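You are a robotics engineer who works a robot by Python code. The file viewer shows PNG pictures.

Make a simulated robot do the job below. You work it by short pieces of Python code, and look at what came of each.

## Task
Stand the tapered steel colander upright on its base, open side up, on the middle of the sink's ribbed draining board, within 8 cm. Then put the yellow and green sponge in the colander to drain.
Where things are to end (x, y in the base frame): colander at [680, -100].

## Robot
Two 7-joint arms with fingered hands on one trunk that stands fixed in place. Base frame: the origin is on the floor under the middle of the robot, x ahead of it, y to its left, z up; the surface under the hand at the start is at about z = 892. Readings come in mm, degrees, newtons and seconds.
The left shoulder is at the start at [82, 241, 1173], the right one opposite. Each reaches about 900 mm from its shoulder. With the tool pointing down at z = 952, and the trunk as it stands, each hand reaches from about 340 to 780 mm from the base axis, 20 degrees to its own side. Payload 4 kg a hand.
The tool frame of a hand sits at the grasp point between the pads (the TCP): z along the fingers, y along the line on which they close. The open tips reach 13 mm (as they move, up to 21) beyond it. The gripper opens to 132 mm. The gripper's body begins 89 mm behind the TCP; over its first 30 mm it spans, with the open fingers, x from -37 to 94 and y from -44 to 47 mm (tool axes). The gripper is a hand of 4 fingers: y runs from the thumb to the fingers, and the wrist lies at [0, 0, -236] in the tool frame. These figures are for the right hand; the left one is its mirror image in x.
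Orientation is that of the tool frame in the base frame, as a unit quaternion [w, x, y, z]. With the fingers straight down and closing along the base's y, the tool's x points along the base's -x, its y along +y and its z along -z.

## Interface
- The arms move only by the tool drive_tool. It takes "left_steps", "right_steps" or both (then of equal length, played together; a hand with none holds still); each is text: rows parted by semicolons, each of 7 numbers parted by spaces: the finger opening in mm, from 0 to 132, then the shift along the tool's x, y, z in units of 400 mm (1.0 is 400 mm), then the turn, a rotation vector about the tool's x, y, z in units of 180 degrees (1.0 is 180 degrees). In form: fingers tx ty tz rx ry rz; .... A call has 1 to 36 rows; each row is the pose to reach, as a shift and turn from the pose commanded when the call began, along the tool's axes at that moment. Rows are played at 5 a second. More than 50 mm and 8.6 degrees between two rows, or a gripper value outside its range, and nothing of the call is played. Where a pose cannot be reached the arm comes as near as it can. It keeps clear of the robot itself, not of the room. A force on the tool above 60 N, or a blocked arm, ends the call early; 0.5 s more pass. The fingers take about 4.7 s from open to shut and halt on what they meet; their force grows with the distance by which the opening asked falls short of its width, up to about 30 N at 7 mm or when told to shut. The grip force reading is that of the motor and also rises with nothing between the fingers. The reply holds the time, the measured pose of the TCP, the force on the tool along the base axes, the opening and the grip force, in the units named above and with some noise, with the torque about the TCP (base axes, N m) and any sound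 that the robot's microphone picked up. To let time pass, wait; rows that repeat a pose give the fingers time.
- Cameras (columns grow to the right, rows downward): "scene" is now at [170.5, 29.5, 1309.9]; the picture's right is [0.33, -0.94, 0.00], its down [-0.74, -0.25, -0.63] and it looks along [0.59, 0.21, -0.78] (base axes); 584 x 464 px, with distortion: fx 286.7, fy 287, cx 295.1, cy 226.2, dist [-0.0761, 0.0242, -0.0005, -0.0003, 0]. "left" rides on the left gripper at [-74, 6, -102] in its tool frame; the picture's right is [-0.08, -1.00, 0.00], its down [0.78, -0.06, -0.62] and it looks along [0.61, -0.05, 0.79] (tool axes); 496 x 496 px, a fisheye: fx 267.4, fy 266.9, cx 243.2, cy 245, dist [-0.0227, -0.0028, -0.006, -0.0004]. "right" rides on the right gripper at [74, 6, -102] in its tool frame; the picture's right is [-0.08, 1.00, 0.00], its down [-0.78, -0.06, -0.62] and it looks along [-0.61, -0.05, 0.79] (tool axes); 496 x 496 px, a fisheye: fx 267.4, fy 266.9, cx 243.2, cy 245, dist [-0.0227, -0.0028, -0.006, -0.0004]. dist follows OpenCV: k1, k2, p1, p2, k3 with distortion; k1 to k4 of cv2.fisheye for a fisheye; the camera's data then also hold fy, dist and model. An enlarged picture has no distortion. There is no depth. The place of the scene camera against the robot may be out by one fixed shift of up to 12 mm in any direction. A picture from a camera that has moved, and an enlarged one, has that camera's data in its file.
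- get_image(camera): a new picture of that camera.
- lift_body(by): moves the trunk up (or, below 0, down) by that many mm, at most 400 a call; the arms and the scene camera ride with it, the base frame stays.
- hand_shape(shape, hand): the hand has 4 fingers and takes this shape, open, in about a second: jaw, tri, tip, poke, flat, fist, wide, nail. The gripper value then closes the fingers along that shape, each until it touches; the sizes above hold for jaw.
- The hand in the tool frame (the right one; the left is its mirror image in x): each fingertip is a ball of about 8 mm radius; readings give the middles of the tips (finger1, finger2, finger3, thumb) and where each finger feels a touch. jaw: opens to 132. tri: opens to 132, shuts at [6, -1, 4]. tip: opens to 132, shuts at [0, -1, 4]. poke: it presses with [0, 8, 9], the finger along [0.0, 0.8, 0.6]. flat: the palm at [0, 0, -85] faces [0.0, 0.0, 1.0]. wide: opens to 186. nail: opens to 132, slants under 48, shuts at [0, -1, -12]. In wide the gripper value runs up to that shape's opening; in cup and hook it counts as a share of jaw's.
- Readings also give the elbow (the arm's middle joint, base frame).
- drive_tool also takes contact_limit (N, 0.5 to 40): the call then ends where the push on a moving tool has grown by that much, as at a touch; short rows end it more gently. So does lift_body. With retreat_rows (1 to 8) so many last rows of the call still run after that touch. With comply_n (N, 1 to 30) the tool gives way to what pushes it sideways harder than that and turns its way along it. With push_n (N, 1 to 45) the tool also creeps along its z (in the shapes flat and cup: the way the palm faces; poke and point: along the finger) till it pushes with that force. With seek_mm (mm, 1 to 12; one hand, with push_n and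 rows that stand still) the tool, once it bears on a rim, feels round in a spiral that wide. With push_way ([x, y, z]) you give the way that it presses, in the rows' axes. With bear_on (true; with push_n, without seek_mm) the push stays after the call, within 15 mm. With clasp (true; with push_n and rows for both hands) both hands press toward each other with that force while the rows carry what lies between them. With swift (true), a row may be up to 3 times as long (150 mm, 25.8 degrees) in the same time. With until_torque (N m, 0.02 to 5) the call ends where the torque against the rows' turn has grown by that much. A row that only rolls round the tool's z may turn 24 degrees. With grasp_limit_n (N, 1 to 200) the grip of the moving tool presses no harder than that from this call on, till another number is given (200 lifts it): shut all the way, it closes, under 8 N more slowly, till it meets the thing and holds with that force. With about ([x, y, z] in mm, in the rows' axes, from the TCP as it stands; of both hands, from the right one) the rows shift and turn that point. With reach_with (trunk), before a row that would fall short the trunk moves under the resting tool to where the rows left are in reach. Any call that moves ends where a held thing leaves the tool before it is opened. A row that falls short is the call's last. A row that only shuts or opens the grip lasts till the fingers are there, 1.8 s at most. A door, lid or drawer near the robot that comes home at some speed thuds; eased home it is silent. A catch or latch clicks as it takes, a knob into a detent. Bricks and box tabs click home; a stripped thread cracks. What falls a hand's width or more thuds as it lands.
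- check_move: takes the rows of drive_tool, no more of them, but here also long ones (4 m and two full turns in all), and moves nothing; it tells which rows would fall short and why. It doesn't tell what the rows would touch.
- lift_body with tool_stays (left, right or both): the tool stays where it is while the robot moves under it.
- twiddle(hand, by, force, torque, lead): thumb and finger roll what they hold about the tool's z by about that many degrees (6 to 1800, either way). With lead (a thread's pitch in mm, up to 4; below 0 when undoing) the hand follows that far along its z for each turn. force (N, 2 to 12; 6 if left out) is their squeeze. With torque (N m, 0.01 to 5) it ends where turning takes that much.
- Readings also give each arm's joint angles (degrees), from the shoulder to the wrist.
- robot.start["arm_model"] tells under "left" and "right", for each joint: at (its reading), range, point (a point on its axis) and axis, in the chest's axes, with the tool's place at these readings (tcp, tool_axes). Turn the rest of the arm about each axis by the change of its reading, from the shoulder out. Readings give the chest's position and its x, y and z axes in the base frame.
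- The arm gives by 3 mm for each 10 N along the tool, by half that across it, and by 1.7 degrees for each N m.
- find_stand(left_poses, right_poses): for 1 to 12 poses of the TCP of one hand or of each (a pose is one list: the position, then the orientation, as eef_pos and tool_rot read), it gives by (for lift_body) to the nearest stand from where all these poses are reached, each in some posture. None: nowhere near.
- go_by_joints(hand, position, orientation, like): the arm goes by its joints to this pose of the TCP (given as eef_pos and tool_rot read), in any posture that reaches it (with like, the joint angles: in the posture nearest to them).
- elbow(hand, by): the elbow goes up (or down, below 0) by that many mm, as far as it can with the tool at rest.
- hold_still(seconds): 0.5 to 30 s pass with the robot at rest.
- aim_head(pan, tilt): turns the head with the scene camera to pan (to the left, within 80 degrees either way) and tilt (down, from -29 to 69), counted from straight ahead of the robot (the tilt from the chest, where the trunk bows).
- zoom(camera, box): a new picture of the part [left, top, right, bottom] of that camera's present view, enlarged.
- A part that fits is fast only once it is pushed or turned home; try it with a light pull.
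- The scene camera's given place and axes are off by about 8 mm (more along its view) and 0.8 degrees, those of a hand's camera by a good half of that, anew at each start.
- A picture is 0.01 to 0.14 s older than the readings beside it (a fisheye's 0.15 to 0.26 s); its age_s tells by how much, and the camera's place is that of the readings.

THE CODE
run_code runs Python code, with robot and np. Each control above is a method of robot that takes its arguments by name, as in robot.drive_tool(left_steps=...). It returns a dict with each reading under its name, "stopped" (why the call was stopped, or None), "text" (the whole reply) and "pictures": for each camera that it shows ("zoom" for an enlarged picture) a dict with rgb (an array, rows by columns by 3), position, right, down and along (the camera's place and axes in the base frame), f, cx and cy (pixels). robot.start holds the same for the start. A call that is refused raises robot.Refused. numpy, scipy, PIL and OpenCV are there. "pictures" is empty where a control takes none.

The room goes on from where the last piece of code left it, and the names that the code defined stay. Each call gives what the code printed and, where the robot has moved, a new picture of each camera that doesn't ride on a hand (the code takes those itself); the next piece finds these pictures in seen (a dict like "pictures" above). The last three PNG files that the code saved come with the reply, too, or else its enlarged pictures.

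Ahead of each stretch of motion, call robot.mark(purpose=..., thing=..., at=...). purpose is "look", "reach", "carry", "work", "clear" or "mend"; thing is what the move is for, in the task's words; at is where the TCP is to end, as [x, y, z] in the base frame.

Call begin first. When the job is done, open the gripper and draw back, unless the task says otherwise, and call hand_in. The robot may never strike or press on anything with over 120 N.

Request:
begin()

```text
The code runs in /workdir/runs/start0.
clock: 0.0
left_eef_pos: [485.9, 410.0, 1120.6]
left_tool_rot: [0.0, 0.0, 1.0, 0.0]
left_ft_force: [-0.2, 0.3, 0.5]
left_torque: [-0.01, 0.0, -0.01]
left_gripper_width: 131.9
left_grip_force: 0.0
left_shape: jaw
left_fingertips: [[-22.4, 74.5, 5.1], [0.2, 73.9, 5.5], [23.3, 74.6, 4.7], [0.3, -76.2, 3.6]]
left_joint angles: [165.6, 1.7, -27.3, 98.9, 9.4, -61.4, 59.2]
left_elbow: [235.0, 265.8, 1481.7]
right_eef_pos: [530.5, -13.2, 1102.5]
right_tool_rot: [0.001, 0.001, 1.0, 0.0]
right_ft_force: [0.4, -0.7, -0.5]
right_torque: [-0.01, 0.02, 0.01]
right_gripper_width: 131.9
right_grip_force: 0.0
right_shape: jaw
right_fingertips: [[23.0, 74.3, 5.6], [0.4, 74.0, 4.6], [-22.8, 74.0, 5.2], [0.2, -74.9, 4.1]]
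right_joint angles: [151.4, -2.0, 38.6, 84.4, -21.8, -66.9, -47.3]
right_elbow: [302.2, -209.7, 1436.1]
trunk travel left (down, up): [-186.0, 165.0]
chest position: [61.6, 0.7, 1175.9]
chest axes: [[0.9924, -0.0002, -0.1232], [0.0002, 1.0, 0.0], [0.1232, 0.0, 0.9924]]
head pan, tilt: [19.1, 51.1]
at 0 s; pictures: scene
```

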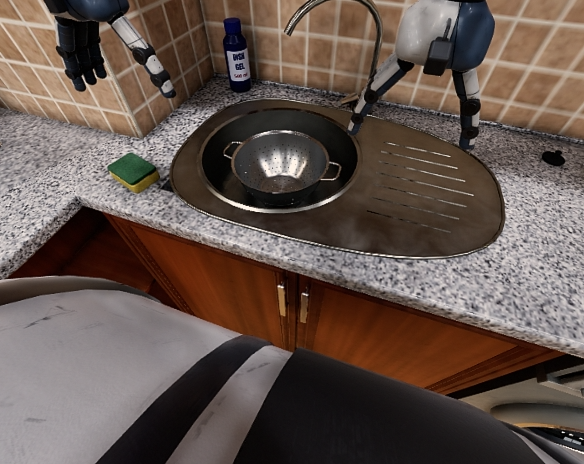

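```python
from PIL import Image
import json
print(robot.start.keys())
print(robot.start['text'])
print(robot.start['arm_model'])
def save(p,name): Image.fromarray(np.asarray(p['rgb']).astype(np.uint8)).save(name)
S0=robot.get_image(camera='scene')['pictures']['scene']
print({k:v for k,v in S0.items() if k!='rgb'})
z=robot.zoom(camera='scene',box=[195,90,375,230]); Z1=z['pictures']['zoom']; save(Z1,'z1.png'); print({k:v for k,v in Z1.items() if k!='rgb'},Z1['rgb'].shape)
L0=robot.get_image(camera='left')['pictures']['left']; save(L0,'l0.png')
R0=robot.get_image(camera='right')['pictures']['right']; save(R0,'r0.png')
print({k:v for k,v in L0.items() if k!='rgb'})
print({k:v for k,v in R0.items() if k!='rgb'})
```

```text
dict_keys(['stopped', 'text', 'clock', 'left_eef_pos', 'left_tool_rot', 'left_ft_force', 'left_torque', 'left_gripper_width', 'left_grip_force', 'left_shape', 'left_fingertips', 'left_joint angles', 'left_elbow', 'right_eef_pos', 'right_tool_rot', 'right_ft_force', 'right_torque', 'right_gripper_width', 'right_grip_force', 'right_shape', 'right_fingertips', 'right_joint angles', 'right_elbow', 'trunk travel left (down, up)', 'chest position', 'chest axes', 'head pan, tilt', 'pictures', 'arm_model'])
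clock: 0.0
left_eef_pos: [485.9, 410.0, 1120.6]
left_tool_rot: [0.0, 0.0, 1.0, 0.0]
left_ft_force: [-0.2, 0.3, 0.5]
left_torque: [-0.01, 0.0, -0.01]
left_gripper_width: 131.9
left_grip_force: 0.0
left_shape: jaw
left_fingertips: [[-22.4, 74.5, 5.1], [0.2, 73.9, 5.5], [23.3, 74.6, 4.7], [0.3, -76.2, 3.6]]
left_joint angles: [165.6, 1.7, -27.3, 98.9, 9.4, -61.4, 59.2]
left_elbow: [235.0, 265.8, 1481.7]
right_eef_pos: [530.5, -13.2, 1102.5]
right_tool_rot: [0.001, 0.001, 1.0, 0.0]
right_ft_force: [0.4, -0.7, -0.5]
right_torque: [-0.01, 0.02, 0.01]
right_gripper_width: 131.9
right_grip_force: 0.0
right_shape: jaw
right_fingertips: [[23.0, 74.3, 5.6], [0.4, 74.0, 4.6], [-22.8, 74.0, 5.2], [0.2, -74.9, 4.1]]
right_joint angles: [151.4, -2.0, 38.6, 84.4, -21.8, -66.9, -47.3]
right_elbow: [302.2, -209.7, 1436.1]
trunk travel left (down, up): [-186.0, 165.0]
chest position: [61.6, 0.7, 1175.9]
chest axes: [[0.9924, -0.0002, -0.1232], [0.0002, 1.0, 0.0], [0.1232, 0.0, 0.9924]]
head pan, tilt: [19.1, 51.1]
{'left': {'at': [165.56, 1.72, -27.34, 98.9, 9.42, -61.42, 59.24], 'range': [[-66.0, 170.0], [-23.0, 147.0], [-147.0, 147.0], [2.0, 144.0], [-164.0, 164.0], [-115.0, 115.0], [-172.0, 172.0]], 'point': [[20.0, 170.2, 0.0], [20.0, 241.2, 0.0], [45.7, 244.3, 99.7], [131.6, 265.4, 325.1], [225.1, 314.0, 314.3], [399.1, 410.7, 232.1], [405.9, 410.7, 177.5]], 'axis': [[0.0, -1.0, 0.0], [-0.9684, 0.0, 0.2494], [-0.2493, -0.03, -0.968], [-0.4514, 0.8879, 0.0888], [-0.8079, -0.4489, 0.3818], [0.5073, -0.8595, 0.063], [-0.1231, 0.0, 0.9924]], 'slides': [False, False, False, False, False, False, False], 'tcp': [428.2, 410.7, -2.4], 'tool_axes': [[-0.9924, 0.0003, -0.1231], [0.0003, 1.0, 0.0], [0.1231, 0.0, -0.9924]]}, 'right': {'at': [151.39, -2.02, 38.57, 84.43, -21.79, -66.86, -47.3], 'range':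 [[-66.0, 170.0], [-23.0, 147.0], [-147.0, 147.0], [2.0, 144.0], [-164.0, 164.0], [-115.0, 115.0], [-172.0, 172.0]], 'point': [[20.0, -170.2, 0.0], [20.0, -241.2, 0.0], [69.3, -237.6, 90.3], [204.8, -210.2, 289.1], [290.2, -147.7, 285.8], [445.1, -13.4, 219.7], [451.9, -13.4, 165.1]], 'axis': [[0.0, -1.0, 0.0], [0.8779, 0.0, -0.4789], [0.4786, 0.0352, 0.8774], [-0.5605, 0.7814, 0.2744], [0.7192, 0.6235, -0.3066], [0.6729, -0.735, 0.0836], [0.1234, 0.0001, -0.9924]], 'slides': [False, False, False, False, False, False, False], 'tcp': [474.3, -13.4, -14.8], 'tool_axes': [[-0.9924, 0.0002, -0.1234], [0.0002, 1.0, 0.0001], [0.1234, 0.0001, -0.9924]]}}
{'position': array([ 170.5,   29.5, 1309.9]), 'right': array([ 0.327, -0.945,  0.   ]), 'down': array([-0.7351, -0.2544, -0.6285]), 'along': array([ 0.5939,  0.2055, -0.7778]), 'f': 286.7, 'cx': 295.1, 'cy': 226.2, 'fy': 287.0, 'dist': array([-0.0761,  0.0242, -0.0005, -0.0003,  0.    ]), 'model': 'radial', 'age_s': 0.103}
{'position': array([ 170.5,   29.5, 1309.9]), 'right': array([ 0.327, -0.945,  0.   ]), 'down': array([-0.7351, -0.2544, -0.6285]), 'along': array([ 0.5939,  0.2055, -0.7778]), 'f': 909.1, 'cx': 325.0, 'cy': 445.8, 'age_s': 0.103} (462, 584, 3)
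{'position': array([ 561.1,  416.4, 1221.7]), 'right': array([ 0.0781, -0.9969,  0.0017]), 'down': array([-0.785 , -0.0604,  0.6166]), 'along': array([-0.6145, -0.0495, -0.7873]), 'f': 267.4, 'cx': 243.2, 'cy': 245.0, 'fy': 266.9, 'dist': array([-0.0227, -0.0028, -0.006 , -0.0004]), 'model': 'fisheye', 'age_s': 0.254}
{'position': array([ 455.7,   -8.5, 1203.8]), 'right': array([ 0.077 ,  0.9971, -0.0013]), 'down': array([ 0.785 , -0.0598,  0.6166]), 'along': array([ 0.6146, -0.0485, -0.7873]), 'f': 267.4, 'cx': 243.2, 'cy': 245.0, 'fy': 266.9, 'dist': array([-0.0227, -0.0028, -0.006 , -0.0004]), 'model': 'fisheye', 'age_s': 0.245}
at 0 s; pictures: z1.png, l0.png, r0.png
```

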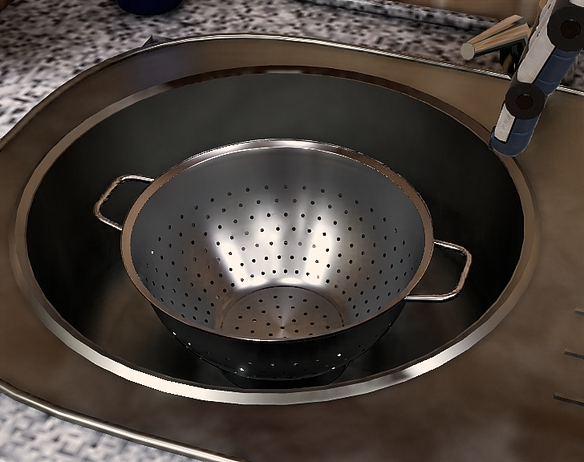

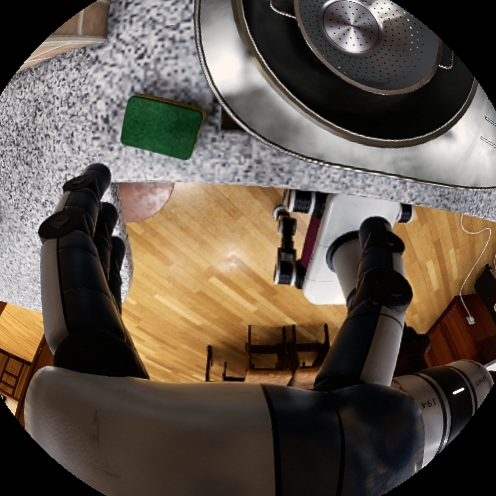

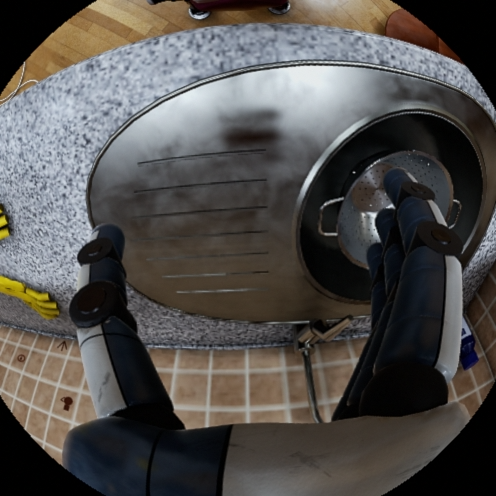

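```python
import cv2
from scipy.spatial.transform import Rotation as Rot
from scipy.optimize import least_squares
def axes(p): return np.array([p['right'],p['down'],p['along']]).T
def ray(p,u,v):
    f=p['f']; fy=p.get('fy',f)
    K=np.array([[f,0,p['cx']],[0,fy,p['cy']],[0,0,1.]])
    pt=np.array([[[u,v]]],float)
    m=p.get('model')
    if m=='fisheye': x=cv2.fisheye.undistortPoints(pt,K,np.array(p['dist'],float))[0,0]
    elif m=='radial': x=cv2.undistortPoints(pt,K,np.array(p['dist'],float))[0,0]
    else: x=np.array([(u-p['cx'])/f,(v-p['cy'])/fy])
    d=axes(p)@np.array([x[0],x[1],1]); return d/np.linalg.norm(d)
def proj(p,P):
    P=np.atleast_2d(np.array(P,float)); c=(P-p['position'])@axes(p)
    f=p['f']; fy=p.get('fy',f)
    K=np.array([[f,0,p['cx']],[0,fy,p['cy']],[0,0,1.]])
    m=p.get('model')
    if m=='fisheye':
        r=np.hypot(c[:,0],c[:,1]); th=np.arctan2(r,c[:,2]); k=p['dist']
        td=th*(1+k[0]*th**2+k[1]*th**4+k[2]*th**6+k[3]*th**8)
        return np.c_[f*td*c[:,0]/r+p['cx'],fy*td*c[:,1]/r+p['cy']]
    d=np.array(p['dist'],float) if m=='radial' else np.zeros(5)
    return cv2.projectPoints(c.reshape(-1,1,3),np.zeros(3),np.zeros(3),K,d)[0].reshape(-1,2)
def onz(p,u,v,z):
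    d=ray(p,u,v); o=np.array(p['position']); return o+d*(z-o[2])/d[2]
def tri(*obs):
    A=np.zeros((3,3));b=np.zeros(3)
    for p,u,v in obs:
        d=ray(p,u,v);M=np.eye(3)-np.outer(d,d);A+=M;b+=M@np.array(p['position'])
    X=np.linalg.solve(A,b)
    return X,[round(float(np.linalg.norm(np.cross(X-p['position'],ray(p,u,v)))),1) for p,u,v in obs]
def Z(cam,box,name):
    p=robot.zoom(camera=cam,box=box)['pictures']['zoom']; save(p,name); print(name,p['rgb'].shape,{k:v for k,v in p.items() if k!='rgb'}); return p
ZL=Z('left',[260,0,480,150],'zl.png')
ZR=Z('right',[300,120,480,300],'zr.png')
ZLs=Z('left',[105,65,245,195],'zls.png')
```

```text
zl.png (496, 496, 3) {'position': array([ 561.1,  416.4, 1221.7]), 'right': array([ 0.0781, -0.9969,  0.0017]), 'down': array([-0.785 , -0.0604,  0.6166]), 'along': array([-0.6145, -0.0495, -0.7873]), 'f': 238.7, 'cx': -16.0, 'cy': 511.6, 'age_s': 0.254}
zr.png (496, 496, 3) {'position': array([ 455.7,   -8.5, 1203.8]), 'right': array([ 0.077 ,  0.9971, -0.0013]), 'down': array([ 0.785 , -0.0598,  0.6166]), 'along': array([ 0.6146, -0.0485, -0.7873]), 'f': 385.9, 'cx': -84.1, 'cy': 342.1, 'age_s': 0.245}
zls.png (496, 496, 3) {'position': array([ 561.1,  416.4, 1221.7]), 'right': array([ 0.0781, -0.9969,  0.0017]), 'down': array([-0.785 , -0.0604,  0.6166]), 'along': array([-0.6145, -0.0495, -0.7873]), 'f': 663.5, 'cx': 483.5, 'cy': 621.8, 'age_s': 0.254}
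at 0 s; pictures: zl.png, zr.png, zls.png
```

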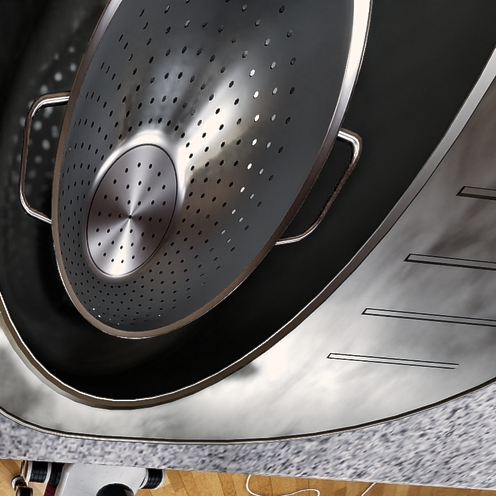

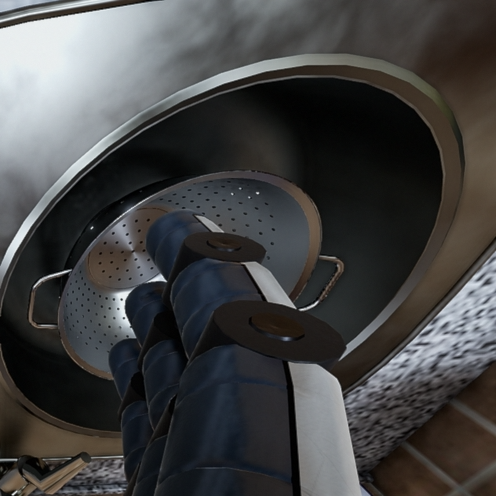

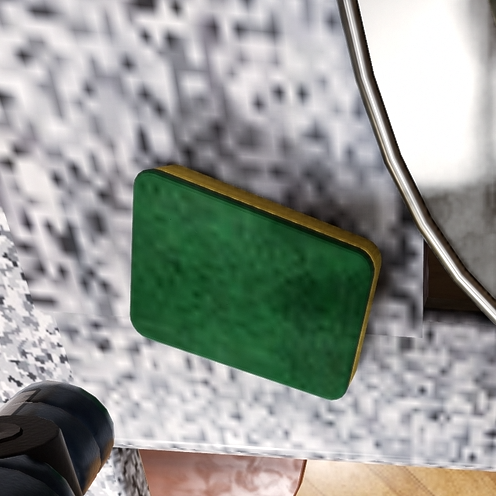

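```python
ZSs=Z('scene',[90,130,190,215],'zss.png')
ZSt=Z('scene',[200,0,440,170],'zst.png')
ZSb=Z('scene',[330,90,540,270],'zsb.png')
```

```text
zss.png (462, 584, 3) {'position': array([ 170.5,   29.5, 1309.9]), 'right': array([ 0.327, -0.945,  0.   ]), 'down': array([-0.7351, -0.2544, -0.6285]), 'along': array([ 0.5939,  0.2055, -0.7778]), 'f': 1494.0, 'cx': 1124.7, 'cy': 520.7, 'age_s': 0.103}
zst.png (462, 584, 3) {'position': array([ 170.5,   29.5, 1309.9]), 'right': array([ 0.327, -0.945,  0.   ]), 'down': array([-0.7351, -0.2544, -0.6285]), 'along': array([ 0.5939,  0.2055, -0.7778]), 'f': 664.2, 'cx': 230.2, 'cy': 571.8, 'age_s': 0.103}
zsb.png (462, 584, 3) {'position': array([ 170.5,   29.5, 1309.9]), 'right': array([ 0.327, -0.945,  0.   ]), 'down': array([-0.7351, -0.2544, -0.6285]), 'along': array([ 0.5939,  0.2055, -0.7778]), 'f': 698.4, 'cx': -66.0, 'cy': 349.7, 'age_s': 0.103}
at 0 s; pictures: zss.png, zst.png, zsb.png
```

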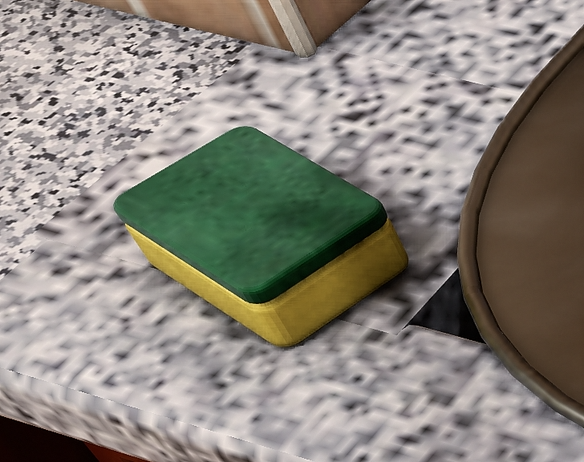

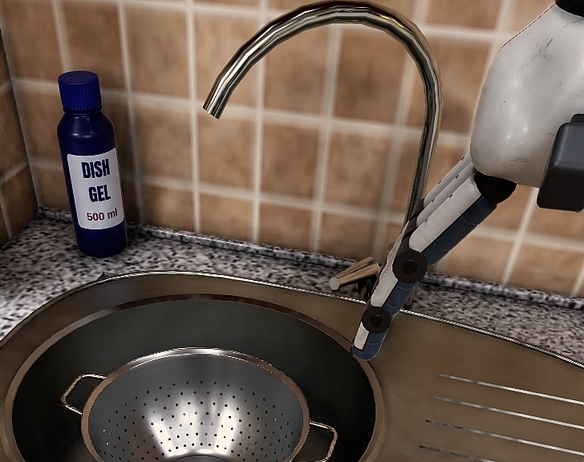

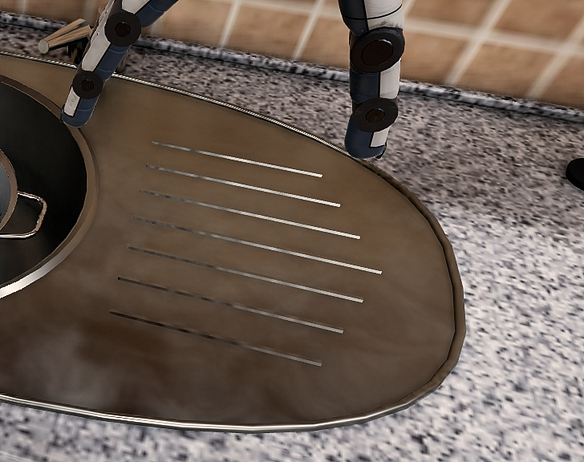

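```python
np.set_printoptions(precision=1,suppress=True)
print('floor centre',tri((Z1,282,328),(ZL,130,216),(ZR,134,252)))
print('R handle far joint',tri((Z1,434,242),(ZL,340,133),(ZR,58,326)))
print('R handle near joint',tri((Z1,406,297),(ZL,277,242),(ZR,70,272)))
print('L handle far joint',tri((Z1,153,180),(ZL,69,97),(ZR,299,308)))
print('L handle near joint',tri((Z1,122,227),(ZL,52,221),(ZR,320,257)))
print('R handle far corner',tri((Z1,468,253),(ZL,358,143),(ZR,32,322)))
print('R handle near corner',tri((Z1,455,294),(ZL,305,234),(ZR,36,285)))
# sponge corners
for a,b in [((243,126),(140,172)),((387,212),(372,260)),((258,296),(342,398)),((114,205),(132,330))]:
    print('sponge',tri((ZSs,*a),(ZLs,*b)))
# ribs
for a,b in [((321,364),(139,163)),((110,312),(265,150)),((342,331),(134,191)),((118,278),(267,180)),((322,176),(177,292)),((152,143),(266,289))]:
    print('rib',tri((ZSb,*a),(R0,*b)))
print('rib L',tri((ZSb,321,364),(R0,139,163),(ZL,457,366)),tri((ZSb,110,312),(R0,265,150),(ZL,329,356)))
print(onz(ZSb,381,272,895),onz(ZSb,132,218,895))
```

```text
floor centre (array([681. , 243.8, 771.7]), [7.7, 3.3, 7.0])
R handle far joint (array([710.5, 128.2, 871.5]), [6.5, 1.6, 6.1])
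R handle near joint (array([647.3, 130.7, 870.9]), [6.0, 1.0, 6.7])
L handle far joint (array([702.5, 359.8, 880.1]), [5.5, 2.1, 6.5])
L handle near joint (array([644.8, 356. , 876.1]), [6.0, 2.7, 5.1])
R handle far corner (array([709.5, 102.2, 866.1]), [8.4, 2.5, 7.8])
R handle near corner (array([659.4, 100.5, 868.4]), [8.2, 4.9, 6.2])
sponge (array([532.5, 535.5, 937.6]), [0.5, 0.5])
sponge (array([510.8, 454.1, 931.7]), [1.7, 1.7])
sponge (array([455.1, 469.1, 931.6]), [1.0, 1.0])
sponge (array([477.4, 552.7, 934.9]), [0.6, 0.6])
rib (array([ 544.3, -132.8,  923. ]), [3.8, 3.8])
rib (array([549.7,  13.9, 914.6]), [5.6, 5.6])
rib (array([ 576.3, -145.5,  928.7]), [4.5, 4.5])
rib (array([587.4,  14.5, 914.9]), [5.5, 5.5])
rib (array([ 735.2, -124.6,  945.9]), [3.8, 3.8])
rib (array([775.9,  11.6, 915.3]), [8.7, 8.7])
rib L (array([ 561.7, -143.2,  897.3]), [6.2, 10.2, 5.1]) (array([561.7,  14.9, 895.7]), [6.8, 8.4, 2.8])
[ 689.2 -188.   895. ] [689.8  20.4 895. ]
at 0 s; pictures: none, as the robot has not moved
```

```python
ZRb=Z('right',[110,120,310,320],'zrb.png')
ZRt=Z('right',[270,290,400,430],'zrt.png')
ZLb=Z('left',[400,60,496,180],'zlb.png')
```

```text
zrb.png (496, 496, 3) {'position': array([ 455.7,   -8.5, 1203.8]), 'right': array([ 0.1,  1. , -0. ]), 'down': array([ 0.8, -0.1,  0.6]), 'along': array([ 0.6, -0. , -0.8]), 'f': 559.0, 'cx': 338.8, 'cy': 317.1, 'age_s': 0.245}
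zrt.png (496, 496, 3) {'position': array([ 455.7,   -8.5, 1203.8]), 'right': array([ 0.1,  1. , -0. ]), 'down': array([ 0.8, -0.1,  0.6]), 'along': array([ 0.6, -0. , -0.8]), 'f': 578.6, 'cx': -33.2, 'cy': -99.1, 'age_s': 0.245}
zlb.png (496, 496, 3) {'position': array([ 561.1,  416.4, 1221.7]), 'right': array([ 0.1, -1. ,  0. ]), 'down': array([-0.8, -0.1,  0.6]), 'along': array([-0.6, -0. , -0.8]), 'f': 266.9, 'cx': -76.7, 'cy': 572.3, 'age_s': 0.254}
at 0 s; pictures: zrb.png, zrt.png, zlb.png
```

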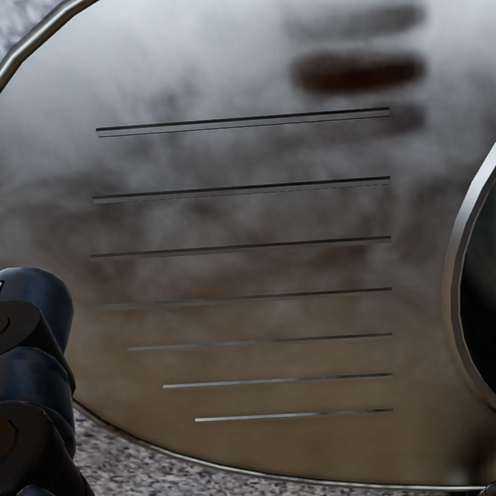

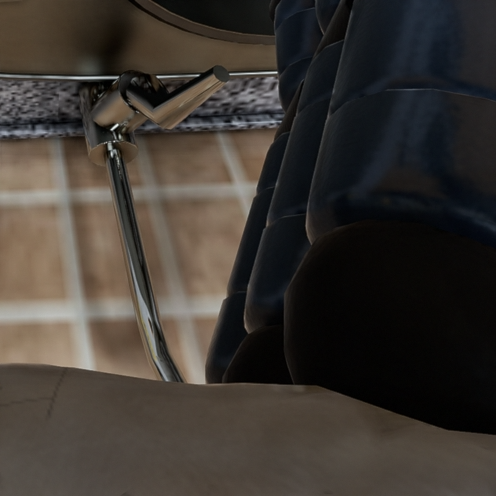

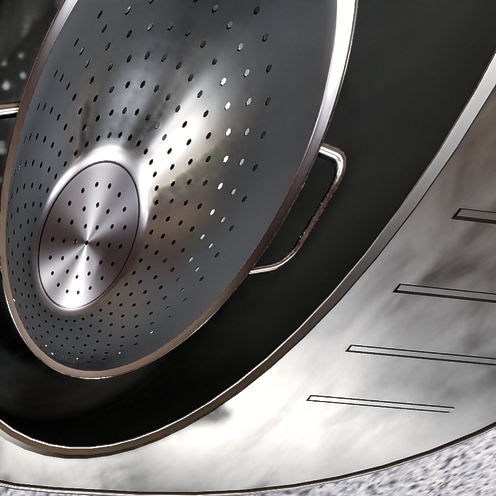

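```python
np.set_printoptions(precision=2,suppress=True)
def corr(p,c):
    q=dict(p); A=axes(p); A2=A@Rot.from_rotvec(np.radians(c[3:6])).as_matrix()
    q['position']=np.array(p['position'])+A@c[:3]; q['right'],q['down'],q['along']=A2.T; return q
pts={
'floor':[('s',Z1,282,328),('l',ZL,130,216),('r',ZR,134,252)],
'Rfj':[('s',Z1,434,242),('l',ZL,340,133),('r',ZR,58,326)],
'Rnj':[('s',Z1,406,297),('l',ZL,277,242),('r',ZR,70,272)],
'Lfj':[('s',Z1,153,180),('l',ZL,69,97),('r',ZR,299,308)],
'Lnj':[('s',Z1,122,227),('l',ZL,52,221),('r',ZR,320,257)],
'sp1':[('s',ZSs,243,126),('l',ZLs,140,172)],
'sp2':[('s',ZSs,385,208),('l',ZLs,370,263)],
'sp3':[('s',ZSs,254,293),('l',ZLs,342,397)],
'sp4':[('s',ZSs,114,205),('l',ZLs,134,329)],
'rib1a':[('s',ZSb,321,364),('r',ZRb,97,132),('l',ZL,457,366)],
'rib1b':[('s',ZSb,110,312),('r',ZRb,389,111),('l',ZL,329,356)],
'rib2a':[('s',ZSb,342.5,331),('r',ZRb,93,200)],
'rib2b':[('s',ZSb,118,278),('r',ZRb,390,180),('l',ZL,364,311)],
'rib3a':[('s',ZSb,362.5,300),('r',ZRb,90,257)],
'rib3b':[('s',ZSb,126,247),('r',ZRb,391,239),('l',ZL,407,258)],
'rib4b':[('s',ZSb,133,218),('r',ZRb,392,290),('l',ZL,461,191)],
'rib5a':[('s',ZSb,359.5,237),('r',ZRb,127,350)],
'rib6a':[('s',ZSb,340,205),('r',ZRb,163,387)],
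'rib7a':[('s',ZSb,322,176),('r',ZRb,195,421)],
'rib7b':[('s',ZSb,152,143),('r',ZRb,393,410)],
'lever':[('s',Z1,467,51),('r',ZRt,221,73)],
}
names=list(pts); X0=np.array([tri(*[o[1:] for o in pts[n]])[0] for n in names])
ci={'s':0,'l':1,'r':2}
def res(x):
    C=x[:18].reshape(3,6); X=x[19:].reshape(-1,3); r=[]
    for n,P in zip(names,X):
        for c,p,u,v in pts[n]:
            q=corr(p,C[ci[c]]); r+=list((proj(q,P)[0]-[u,v])/(1.5 if not n.startswith('sp') else 3))
        if n.startswith('rib'): r.append((P[2]-x[18])/0.7)
    r.append((x[18]-896)/4)
    r+=list(C[0]/[8,8,10,.6,.6,.6])+list(C[1]/[3,3,4,.35,.35,.35])+list(C[2]/[3,3,4,.35,.35,.35])
    zz=X[1:5,2]; r+=list((zz-zz.mean())/1.5)
    zz=X[5:9,2]; r+=list((zz-zz.mean())/1.)
    return np.array(r)
s=least_squares(res,np.r_[np.zeros(18),896,X0.ravel()])
C=s.x[:18].reshape(3,6); print(C,s.x[18],s.cost)
for n,P in zip(names,s.x[19:].reshape(-1,3)): print(n,P)
cs=lambda p:corr(p,C[0]); cl=lambda p:corr(p,C[1]); cr=lambda p:corr(p,C[2])
rim=[(cs(Z1),u,v) for u,v in [(121,243),(135,204),(180,163),(280,139),(350,149),(410,184),(434,235),(424,275),(380,315),(330,335),(280,341),(220,335),(160,308),(130,275)]]
rim+=[(cl(ZL),u,v) for u,v in [(109,0),(72,90),(52,180),(54,250),(80,315),(130,338),(180,327),(240,284),(300,207),(345,115),(372,10)]]
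rim+=[(cr(ZR),u,v) for u,v in [(58,320),(75,262),(130,208),(200,176),(250,170),(300,187),(322,225),(312,270),(72,360)]]
def rr(x): return [np.linalg.norm(onz(p,u,v,x[2])[:2]-x[:2])-x[3] for p,u,v in rim]
s2=least_squares(rr,[680,243,875,115]); print('rim',s2.x,s2.fun)
fl=[(cl(ZL),u,v) for u,v in [(150,144),(177,180),(160,247),(118,277),(87,232),(103,177)]]+[(cs(Z1),u,v) for u,v in [(281,286),(222,318),(342,318),(245,295),(320,295)]]
s3=least_squares(lambda x:[np.linalg.norm(onz(p,u,v,x[2])[:2]-x[:2])-x[3] for p,u,v in fl],[680,243,770,50]); print('floor',s3.x,s3.fun)
bw=[(cs(Z1),u,v) for u,v in [(26,230),(60,150),(150,95),(280,72),(400,92),(490,150),(525,220),(500,295),(420,360),(280,392),(150,370),(60,312)]]+[(cr(ZR),u,v) for u,v in [(310,77),(410,100),(443,180),(410,280),(200,101),(100,170),(30,250),(2,340),(50,410)]]
s4=least_squares(lambda x:[np.linalg.norm(onz(p,u,v,x[2])[:2]-x[:2])-x[3] for p,u,v in bw],[680,243,890,180]); print('bowl',s4.x,s4.fun)
```

```text
[[  0.45   2.17 -11.47  -0.85   0.29  -0.06]
 [  1.06   2.43   0.26   0.04  -0.08   0.34]
 [  1.77   1.5    4.1   -0.08   0.01  -0.21]] 894.0451845819047 29.01350425849509
floor [679.1  240.02 766.9 ]
Rfj [707.58 123.95 870.32]
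Rnj [644.98 126.55 869.77]
Lfj [704.55 358.47 873.32]
Lnj [643.62 353.45 870.82]
sp1 [529.89 539.97 925.44]
sp2 [506.22 454.64 924.97]
sp3 [449.75 470.42 924.84]
sp4 [473.   556.24 924.95]
rib1a [ 560.86 -150.7   894.13]
rib1b [560.3   11.37 894.06]
rib2a [ 600.41 -166.66  894.05]
rib2b [600.2   11.53 893.91]
rib3a [ 639.88 -182.54  894.13]
rib3b [639.49  11.46 893.95]
rib4b [679.23  11.54 893.94]
rib5a [ 719.93 -183.    894.09]
rib6a [ 759.68 -167.07  894.08]
rib7a [ 799.82 -151.37  894.04]
rib7b [798.22  10.62 894.05]
lever [783.89 130.35 980.09]
rim [681.06 240.23 870.05 119.42] [-0.15 -1.11  1.18  2.23  2.31  1.06  0.07  0.22 -0.68 -0.49 -1.17 -1.11
 -1.45 -1.06 -1.68 -1.05  1.34  2.    3.81  1.99  1.34  0.53 -1.39 -2.46
 -3.01 -0.29  1.67  0.6   0.04  0.22 -0.3  -0.69 -3.67  1.15]
floor [676.56 240.21 769.79  52.74] [-1.02 -2.12  0.13  0.14  0.06  0.47  0.64 -0.61  1.44 -0.06  0.92]
bowl [682.38 242.48 892.86 183.58] [-1.12  2.49  1.95  2.61  1.81 -0.07  2.45  1.68  3.71  3.65  0.4  -1.78
  0.63  1.02 -3.42 -2.85  1.94 -3.82 -3.87 -0.81 -6.6 ]
at 0 s; pictures: none, as the robot has not moved
```

```python
# tap riser as a vertical line
def hdir(p,u,v): d=ray(p,u,v)[:2]; return np.array(p['position'][:2]),d/np.linalg.norm(d)
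o1,d1=hdir(cs(ZSt),424,180); o2,d2=hdir(cr(ZRt),128,235)
t=np.linalg.solve(np.c_[d1,-d2],o2-o1); B=o1+d1*t[0]; print('riser',B)
arc=[(433,100),(425,55),(400,25),(345,9),(290,22),(250,52),(225,85),(212,112)]
for ang in [120,130,140,150,160]:
    e=np.array([np.cos(np.radians(ang)),np.sin(np.radians(ang))]); n=np.array([-e[1],e[0],0]); P=[]
    for u,v in arc:
        d=ray(cs(ZSt),u,v); o=cs(ZSt)['position']; X=o+d*((np.r_[B,0]-o)@n)/(d@n); P.append(X)
    P=np.array(P); print(ang,'tip',P[-1],[(round((p[:2]-B)@e),round(p[2])) for p in P])
print('wall corner',onz(cs(ZSs),308,57,892),onz(cl(L0),108,38,892))
print('bottle',onz(cs(ZSt),103,250,892))
print('counter edge',onz(cl(ZLs),200,449,892),onz(cl(ZLs),450,466,892))
ZC=Z('scene',[220,120,345,215],'zc.png')
ZLc=Z('left',[290,0,420,100],'zlc.png')
ZH=Z('scene',[335,0,505,160],'zh.png')
```

```text
riser [916.5   75.65]
120 tip [ 807.78  263.96 1104.28] [(8, 1102), (25, 1137), (53, 1159), (104, 1172), (151, 1165), (184, 1146), (206, 1124), (217, 1104)]
130 tip [ 770.13  250.09 1116.71] [(9, 1103), (28, 1139), (58, 1162), (112, 1176), (161, 1171), (194, 1155), (216, 1135), (228, 1117)]
140 tip [ 727.38  234.34 1130.83] [(11, 1104), (32, 1140), (67, 1165), (126, 1181), (178, 1179), (213, 1165), (235, 1147), (247, 1131)]
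150 tip [ 675.04  215.06 1148.12] [(13, 1105), (39, 1142), (81, 1169), (149, 1188), (206, 1188), (244, 1177), (267, 1162), (279, 1148)]
160 tip [ 604.68  189.15 1171.35] [(18, 1106), (53, 1146), (106, 1175), (190, 1198), (254, 1202), (295, 1194), (319, 1182), (332, 1171)]
wall corner [615.96 591.03 892.  ] [614.82 585.76 892.  ]
bottle [930.14 463.95 892.  ]
counter edge [405.69 551.87 892.  ] [405.39 420.56 892.  ]
zc.png (462, 584, 3) {'position': array([ 170.5,   29.5, 1309.9]), 'right': array([ 0.33, -0.94,  0.  ]), 'down': array([-0.74, -0.25, -0.63]), 'along': array([ 0.59,  0.21, -0.78]), 'f': 1321.9, 'cx': 351.0, 'cy': 504.7, 'age_s': 0.103}
zlc.png (496, 496, 3) {'position': array([ 561.1,  416.4, 1221.7]), 'right': array([ 0.08, -1.  ,  0.  ]), 'down': array([-0.79, -0.06,  0.62]), 'along': array([-0.61, -0.05, -0.79]), 'f': 255.0, 'cx': -50.9, 'cy': 546.5, 'age_s': 0.254}
zh.png (462, 584, 3) {'position': array([ 170.5,   29.5, 1309.9]), 'right': array([ 0.33, -0.94,  0.  ]), 'down': array([-0.74, -0.25, -0.63]), 'along': array([ 0.59,  0.21, -0.78]), 'f': 765.4, 'cx': -59.1, 'cy': 639.4, 'age_s': 0.103}
at 0 s; pictures: zc.png, zlc.png, zh.png
```

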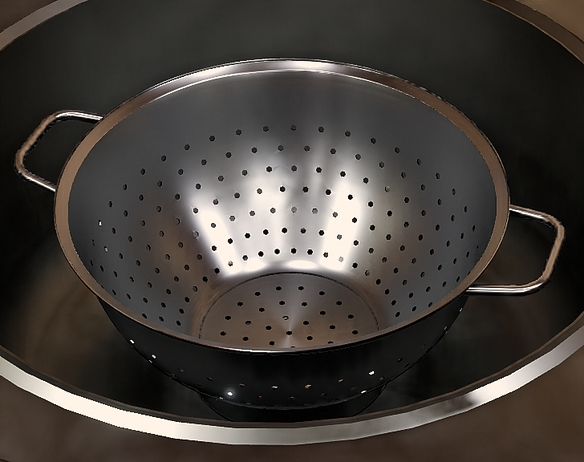

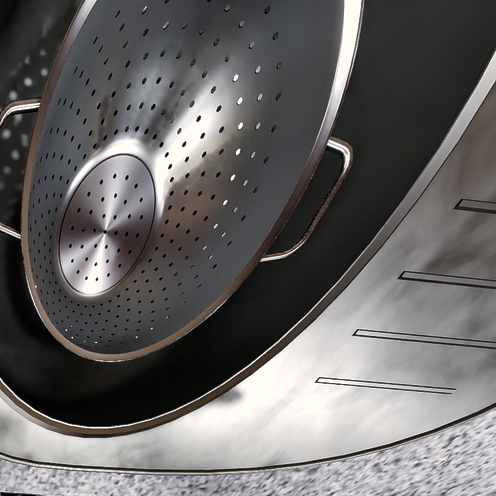

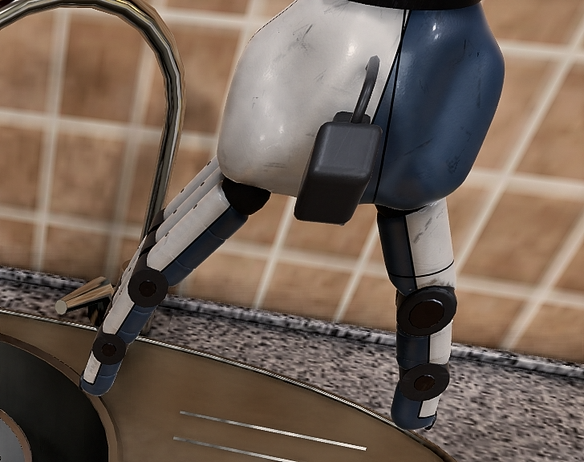

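```python
rings={1:[(293,127),(265,128),(238,131),(212,138),(187,147),(163,158),(142,172),(125,187),(110,205),(100,223),(321,129),(348,133),(373,140),(397,150),(419,162),(438,176),(455,192),(467,209),(474,228)],
2:[(281,149),(255,151),(229,157),(204,165),(182,176),(162,189),(145,204),(307,149),(333,152),(358,158),(381,166),(402,177),(420,190)]}
g=cv2.cvtColor(ZC['rgb'].astype(np.uint8),cv2.COLOR_RGB2GRAY)
for k,pp in rings.items():
    o=[(cs(ZC),u,v) for u,v in pp]
    s=least_squares(lambda x:[np.linalg.norm(onz(p,u,v,x[0])[:2]-[679.5,x[2]])-x[1] for p,u,v in o],[840,100,240]); print(k,s.x,np.abs(s.fun).max())
inner=[(68,220),(100,135),(180,88),(290,69),(400,92),(470,145),(497,205),(470,272),(400,322),(290,342),(180,328),(105,285)]
s=least_squares(lambda x:[np.linalg.norm(onz(cs(ZC),u,v,870)[:2]-x[:2])-x[2] for u,v in inner],[680,240,110]); print('inner',s.x,s.fun)
outer=[(54,218),(102,116),(180,76),(290,58),(400,82),(480,135),(510,205),(478,280),(400,333),(290,353),(180,339),(100,296)]
s=least_squares(lambda x:[np.linalg.norm(onz(cs(ZC),u,v,870)[:2]-x[:2])-x[2] for u,v in outer],[680,240,110]); print('outer',s.x,s.fun)
for u,v in [(510,208),(555,222),(545,280),(467,290),(102,118),(55,117),(19,165),(54,188)]: print('handle',onz(cs(ZC),u,v,868))
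# finger joints in right hand
def onx(p,u,v,x):
    d=ray(p,u,v); o=np.array(p['position']); return o+d*(x-o[0])/d[0]
T=np.array([530.5,-13.2,1102.5])
for n,u,v,x in [('ftip',96,380,-23),('fdip',109,348,-33),('fpip',147,287,-34),('fmcp',245,195,-23),('ttip',413,410,0),('tip',424,383,-11),('tmp',426,314,-13),('tcmc',415,205,0)]:
    print(n,onx(cs(ZH),u,v,T[0]+x)-T)
ZT=Z('scene',[275,0,395,95],'zt.png')
```

```text
1 [835.91 104.88 239.35] 0.765374254793997
2 [830.57  91.84 237.9 ] 0.33770194256513264
inner [679.99 240.06 111.82] [ 0.36  1.4  -0.09  0.57 -1.   -2.19  1.18  1.4   1.61 -1.43 -0.94 -0.86]
outer [681.7  241.   119.81] [-0.59  1.37  0.47  1.67 -2.29 -1.57  0.46  1.    1.81 -0.18 -0.7  -1.46]
handle [710.58 124.04 868.  ]
handle [707.43  99.1  868.  ]
handle [662.61  93.44 868.  ]
handle [642.78 128.21 868.  ]
handle [710.48 359.59 868.  ]
handle [702.62 384.79 868.  ]
handle [657.7  383.65 868.  ]
handle [646.45 356.99 868.  ]
ftip [-23.    74.87  -5.8 ]
fdip [-33.    70.62  18.18]
fpip [-34.    59.53  49.63]
fmcp [-23.    30.67  86.24]
ttip [  0.   -73.56  -4.02]
tip [-11.   -68.47  16.35]
tmp [-13.   -54.6   47.43]
tcmc [  0.   -34.51  82.62]
zt.png (462, 584, 3) {'position': array([ 170.5,   29.5, 1309.9]), 'right': array([ 0.33, -0.94,  0.  ]), 'down': array([-0.74, -0.25, -0.63]), 'along': array([ 0.59,  0.21, -0.78]), 'f': 1280.1, 'cx': 104.7, 'cy': 1056.0, 'age_s': 0.103}
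at 0 s; pictures: zt.png
```

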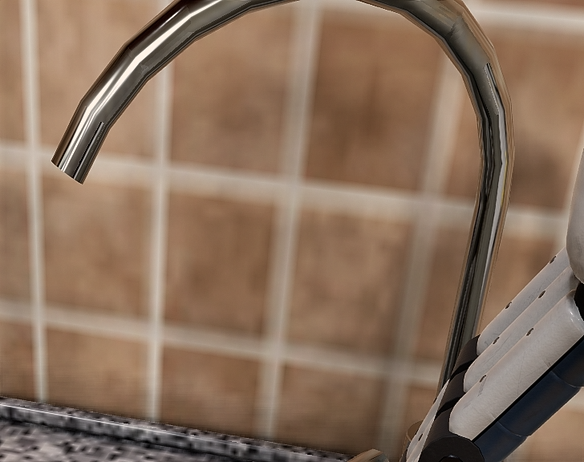

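```python
from scipy.spatial.transform import Slerp
def q2R(q): return Rot.from_quat([q[1],q[2],q[3],q[0]]).as_matrix()
def R2q(R): q=Rot.from_matrix(R).as_quat(); return [float(q[3]),float(q[0]),float(q[1]),float(q[2])]
cmd={h:(np.array(robot.start[h+'_eef_pos'],float),q2R(robot.start[h+'_tool_rot'])) for h in ('left','right')}
def rows(h,path,base=None):
    p0,R0_=base or cmd[h]; out=[]
    for g,p,R in path:
        t=R0_.T@(np.array(p)-p0)/400; r=Rot.from_matrix(R0_.T@R).as_rotvec()/np.pi
        out.append('%.1f '%g+' '.join('%.5f'%v for v in np.r_[t,r]))
    return '; '.join(out)
def steps(h,path):
    P=[cmd[h][0]]+[p for g,p,R in path]; Rs=[cmd[h][1]]+[R for g,p,R in path]
    return round(max(np.linalg.norm(np.diff(P,axis=0),axis=1)),1), round(max(np.degrees(Rot.from_matrix(a.T@b).magnitude()) for a,b in zip(Rs,Rs[1:])),1)
def drive(left=None,right=None,**kw):
    a={}
    if left: a['left_steps']=rows('left',left)
    if right: a['right_steps']=rows('right',right)
    r=robot.drive_tool(**a,**kw)
    for h,pth in (('left',left),('right',right)):
        if pth: cmd[h]=(np.array(pth[-1][1],float),pth[-1][2]) if not r['stopped'] else (np.array(r[h+'_eef_pos'],float),q2R(r[h+'_tool_rot']))
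    print(r['text']); return r
def check(left=None,right=None):
    a={}
    if left: a['left_steps']=rows('left',left)
    if right: a['right_steps']=rows('right',right)
    print(robot.check_move(**a)['text'])
def ease(n): 
    s=np.arange(1,n+1)/n; return 0.35*s+0.65*(3*s**2-2*s**3)
def bez(P,s):
    P=[np.array(p,float) for p in P]
    while len(P)>1: P=[a*(1-s)+b*s for a,b in zip(P,P[1:])]
    return P[0]
def curve(ctrl,Ra,Rb,ga,gb,n,r0=0,r1=1,g0=0,g1=1):
    u=np.linspace(0,1,300); Q=np.array([bez(ctrl,s) for s in u]); L=np.r_[0,np.cumsum(np.linalg.norm(np.diff(Q,axis=0),axis=1))]; L/=L[-1]
    sl=Slerp([0,1],Rot.from_matrix([Ra,Rb])); out=[]
    for i,s in enumerate(ease(n)):
        out.append((ga+(gb-ga)*np.clip(((i+1)/n-g0)/(g1-g0),0,1),bez(ctrl,np.interp(s,L,u)),sl(np.clip((s-r0)/(r1-r0),0,1)).as_matrix()))
    return out
up=np.array([0,0,1.])
def rimgrasp(c,ang,fingers_out,tilt=13,depth=22,r=108.5):
    e=np.array([np.cos(np.radians(ang)),np.sin(np.radians(ang)),0]); t=np.radians(tilt)
    z=-np.cos(t)*up-np.sin(t)*e; y=(np.cos(t)*e-np.sin(t)*up)*(1 if fingers_out else -1); R=np.c_[np.cross(y,z),y,z]
    return np.array(c)+r*e-depth*up-R@[0,-1,4.5],R
CC=np.array([680,240,870.])
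gL=rimgrasp(CC,128,True); gR=rimgrasp(CC,238,False)
print(gL,gR)
preL=gL[0]-gL[1][:,2]*65; preR=gR[0]-gR[1][:,2]*65
pL=curve([cmd['left'][0],preL-gL[1][:,2]*90,preL],cmd['left'][1],gL[1],132,50,15)
pR=curve([cmd['right'][0],preR-gR[1][:,2]*90,preR],cmd['right'][1],gR[1],132,50,15)
print(steps('left',pL),steps('right',pR))
D=[[0,0,0],[-10,0,100],[-40,0,185],[-80,-100,190],[-70,-220,190],[0,-340,180],[0,-340,140]]
check(pL+[(50,gL[0]+d,gL[1]) for d in D],pR+[(50,gR[0]+d,gR[1]) for d in D])
def down(yaw,tilt=0):
    y=np.array([np.cos(np.radians(yaw)),np.sin(np.radians(yaw)),0]); z=-up; R=np.c_[np.cross(y,z),y,z]
    return R@Rot.from_rotvec([0,-np.radians(tilt),0]).as_matrix()
print(down(60,15))
for t in (0,10,15,20):
    print(t); check([(90,[490,505,1000],down(164.5,10)),(90,[490,505,912],down(164.5,10)),(90,[490,450,1050],down(150,10)),(90,[560,150,1090],down(100,t)),(90,[670,-95,1070],down(60,t)),(90,[680,-100,940],down(60,t))])
```

```text
(array([611.98, 327.06, 852.16]), array([[-0.79, -0.6 ,  0.14],
       [-0.62,  0.77, -0.18],
       [-0.  , -0.22, -0.97]])) (array([622.48, 147.95, 852.61]), array([[-0.85,  0.52,  0.12],
       [ 0.53,  0.83,  0.19],
       [ 0.  ,  0.22, -0.97]]))
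(np.float64(22.1), np.float64(3.5)) (np.float64(22.8), np.float64(3.0))
every row is in reach
left fingertips at the last pose, as now bent (base frame): [[587.0, 58.0, 970.0], [569.0, 44.0, 970.0], [551.0, 30.0, 970.0], [659.0, -71.0, 1005.0]]
right fingertips at the last pose, as now bent (base frame): [[642.0, -118.0, 1004.0], [662.0, -130.0, 1004.0], [681.0, -142.0, 1004.0], [585.0, -253.0, 971.0]]
[[-0.84  0.5   0.22]
 [ 0.48  0.87 -0.13]
 [-0.26  0.   -0.97]]
0
left hand would fall short: row 5, 6 (row 5: the arm would meet the other arm; short by 146.0 mm and 22.0 degrees; no clear posture reaches the last pose from here; it does with the tool turned by [-29.0, -8.0, 0.0] degrees about the base axes; with reach_with the robot looks for a place from which the rows are in reach)
left fingertips at the last pose, as now bent (base frame): [[738.0, -47.0, 934.0], [718.0, -35.0, 934.0], [698.0, -24.0, 934.0], [643.0, -165.0, 935.0]]
10
left hand would fall short: row 5, 6 (row 5: the arm would meet the robot's body; short by 163.0 mm and 24.0 degrees; no clear posture reaches the last pose from here; with reach_with the robot looks for a place from which the rows are in reach)
left fingertips at the last pose, as now bent (base frame): [[738.0, -47.0, 939.0], [718.0, -36.0, 935.0], [699.0, -24.0, 931.0], [643.0, -166.0, 936.0]]
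15
left hand would fall short: row 5, 6 (row 5: the arm would meet the robot's body; short by 169.0 mm and 25.0 degrees; no clear posture reaches the last pose from here; with reach_with the robot looks for a place from which the rows are in reach)
left fingertips at the last pose, as now bent (base frame): [[738.0, -47.0, 941.0], [719.0, -36.0, 935.0], [700.0, -25.0, 929.0], [644.0, -166.0, 936.0]]
20
left hand would fall short: row 5, 6 (row 5: the arm would meet the robot's body; short by 168.0 mm and 25.0 degrees; no clear posture reaches the last pose from here; with reach_with the robot looks for a place from which the rows are in reach)
left fingertips at the last pose, as now bent (base frame): [[738.0, -47.0, 943.0], [719.0, -36.0, 935.0], [700.0, -25.0, 927.0], [644.0, -166.0, 936.0]]
at 0 s; pictures: scene
```

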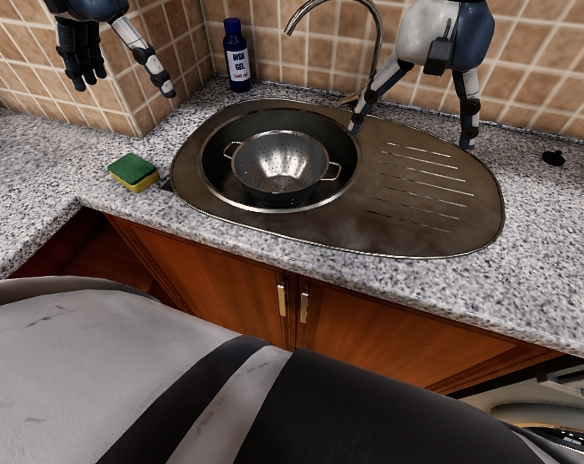

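```python
park=[(50,[520,-380,1080],gR[1])]
for yaw,t in ((60,0),(60,10),(60,15),(60,20),(90,15),(90,25),(60,30)):
    print(yaw,t); check([(90,[490,505,1000],down(164.5,10)),(90,[490,505,912],down(164.5,10)),(90,[490,450,1050],down(150,10)),(90,[560,150,1070],down(100,t)),(90,[660,-90,1060],down(yaw,t)),(90,[680,-100,940],down(yaw,t))],park*6)
```

```text
60 0
left hand would fall short: row 5, 6 (row 5: the arm would meet the robot's body; short by 83.0 mm and 13.0 degrees; no clear posture reaches the last pose from here; it does with the tool turned by [-29.0, -8.0, 0.0] degrees about the base axes; with reach_with the robot looks for a place from which the rows are in reach)
left fingertips at the last pose, as now bent (base frame): [[738.0, -47.0, 934.0], [718.0, -35.0, 934.0], [698.0, -24.0, 934.0], [643.0, -165.0, 935.0]]
right fingertips at the last pose, as now bent (base frame): [[540.0, -306.0, 1091.0], [560.0, -318.0, 1091.0], [579.0, -330.0, 1091.0], [483.0, -441.0, 1059.0]]
60 10
left hand would fall short: row 5 (row 5: the arm would meet the robot's body; short by 33.0 mm and 5.0 degrees; no clear posture reaches the last pose from here; with reach_with the robot looks for a place from which the rows are in reach)
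left fingertips at the last pose, as now bent (base frame): [[738.0, -47.0, 939.0], [718.0, -36.0, 935.0], [699.0, -24.0, 931.0], [643.0, -166.0, 936.0]]
right fingertips at the last pose, as now bent (base frame): [[540.0, -306.0, 1091.0], [560.0, -318.0, 1091.0], [579.0, -330.0, 1091.0], [483.0, -441.0, 1059.0]]
60 15
left hand would fall short: row 5 (row 5: the arm would meet the robot's body; short by 11.0 mm and 2.0 degrees; no clear posture reaches the last pose from here; with reach_with the robot looks for a place from which the rows are in reach)
left fingertips at the last pose, as now bent (base frame): [[738.0, -47.0, 941.0], [719.0, -36.0, 935.0], [700.0, -25.0, 929.0], [644.0, -166.0, 936.0]]
right fingertips at the last pose, as now bent (base frame): [[540.0, -306.0, 1091.0], [560.0, -318.0, 1091.0], [579.0, -330.0, 1091.0], [483.0, -441.0, 1059.0]]
60 20
every row is in reach
left fingertips at the last pose, as now bent (base frame): [[738.0, -47.0, 943.0], [719.0, -36.0, 935.0], [700.0, -25.0, 927.0], [644.0, -166.0, 936.0]]
right fingertips at the last pose, as now bent (base frame): [[540.0, -306.0, 1091.0], [560.0, -318.0, 1091.0], [579.0, -330.0, 1091.0], [483.0, -441.0, 1059.0]]
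90 15
left hand would fall short: row 5 (row 5: the arm would meet the robot's body; short by 54.0 mm and 2.0 degrees; no clear posture reaches the last pose from here; with reach_with the robot looks for a place from which the rows are in reach)
left fingertips at the last pose, as now bent (base frame): [[704.0, -25.0, 941.0], [682.0, -25.0, 935.0], [660.0, -25.0, 929.0], [682.0, -175.0, 936.0]]
right fingertips at the last pose, as now bent (base frame): [[540.0, -306.0, 1091.0], [560.0, -318.0, 1091.0], [579.0, -330.0, 1091.0], [483.0, -441.0, 1059.0]]
90 25
left hand would fall short: row 5 (row 5: the arm would meet the robot's body; short by 226.0 mm and 8.0 degrees; no clear posture reaches the last pose from here; with reach_with the robot looks for a place from which the rows are in reach)
left fingertips at the last pose, as now bent (base frame): [[704.0, -25.0, 945.0], [683.0, -25.0, 935.0], [662.0, -25.0, 925.0], [682.0, -175.0, 936.0]]
right fingertips at the last pose, as now bent (base frame): [[540.0, -306.0, 1091.0], [560.0, -318.0, 1091.0], [579.0, -330.0, 1091.0], [483.0, -441.0, 1059.0]]
60 30
left hand would fall short: row 4, 5 (row 4: the arm would meet the robot's body; short by 95.0 mm and 17.0 degrees; the last pose is in reach with the trunk moved by 150.0 mm; with reach_with the robot looks for a place from which the rows are in reach)
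left fingertips at the last pose, as now bent (base frame): [[737.0, -46.0, 947.0], [720.0, -37.0, 935.0], [703.0, -27.0, 924.0], [644.0, -166.0, 936.0]]
right fingertips at the last pose, as now bent (base frame): [[540.0, -306.0, 1091.0], [560.0, -318.0, 1091.0], [579.0, -330.0, 1091.0], [483.0, -441.0, 1059.0]]
at 0 s; pictures: scene
```

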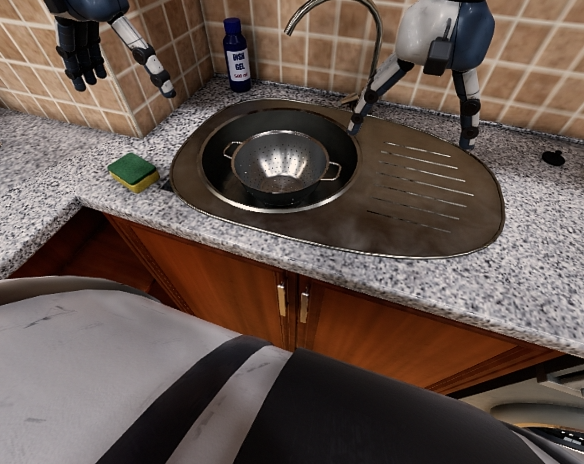

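```python
robot.mark(purpose='reach',thing='tapered steel colander',at=[float(v) for v in gR[0]])
r=drive(pL,pR)
L1=robot.get_image(camera='left')['pictures']['left']; save(L1,'l1.png')
R1=robot.get_image(camera='right')['pictures']['right']; save(R1,'r1.png')
ZS1=Z('scene',[160,60,400,240],'zs1.png')
```

```text
clock: 4.0
left_eef_pos: [603.4, 340.4, 914.9]
left_tool_rot: [0.037, -0.323, 0.939, -0.107]
left_ft_force: [0.2, -0.5, -0.1]
left_torque: [0.01, -0.01, 0.0]
left_gripper_width: 48.3
left_grip_force: 0.1
left_shape: jaw
left_fingertips: [[-22.9, 31.6, 5.4], [-1.2, 31.9, 6.1], [22.2, 32.7, 5.1], [-0.5, -30.6, 3.0]]
left_joint angles: [136.5, 5.4, -17.7, 90.1, 35.8, -40.3, 85.1]
left_elbow: [363.4, 284.1, 1367.1]
right_eef_pos: [613.0, 134.6, 915.3]
right_tool_rot: [0.031, 0.273, 0.955, 0.108]
right_ft_force: [0.5, 0.2, -0.1]
right_torque: [0.0, 0.03, 0.0]
right_gripper_width: 49.8
right_grip_force: 0.0
right_shape: jaw
right_fingertips: [[23.4, 33.5, 4.3], [-0.1, 33.0, 5.7], [-23.0, 33.4, 5.2], [-1.3, -34.5, 3.2]]
right_joint angles: [116.2, -13.3, 48.7, 59.2, -46.0, -52.2, -3.1]
right_elbow: [399.9, -140.9, 1261.3]
left joints allow a turn about the tool's z of: [320.0, -100.0]
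right joints allow a turn about the tool's z of: [30.0, -170.0]
trunk travel left (down, up): [-186.0, 165.0]
chest position: [62.1, -0.8, 1174.2]
chest axes: [[0.9922, 0.0, -0.1244], [0.0, 1.0, 0.0002], [0.1244, -0.0002, 0.9922]]
head pan, tilt: [19.1, 51.1]
zs1.png (462, 584, 3) {'position': array([ 170.9,   29.3, 1309.3]), 'right': array([ 0.33, -0.94, -0.  ]), 'down': array([-0.73, -0.25, -0.63]), 'along': array([ 0.59,  0.21, -0.78]), 'f': 673.9, 'cx': 329.1, 'cy': 416.7, 'age_s': 0.084}
at 4 s; pictures: scene, l1.png, r1.png, zs1.png
```

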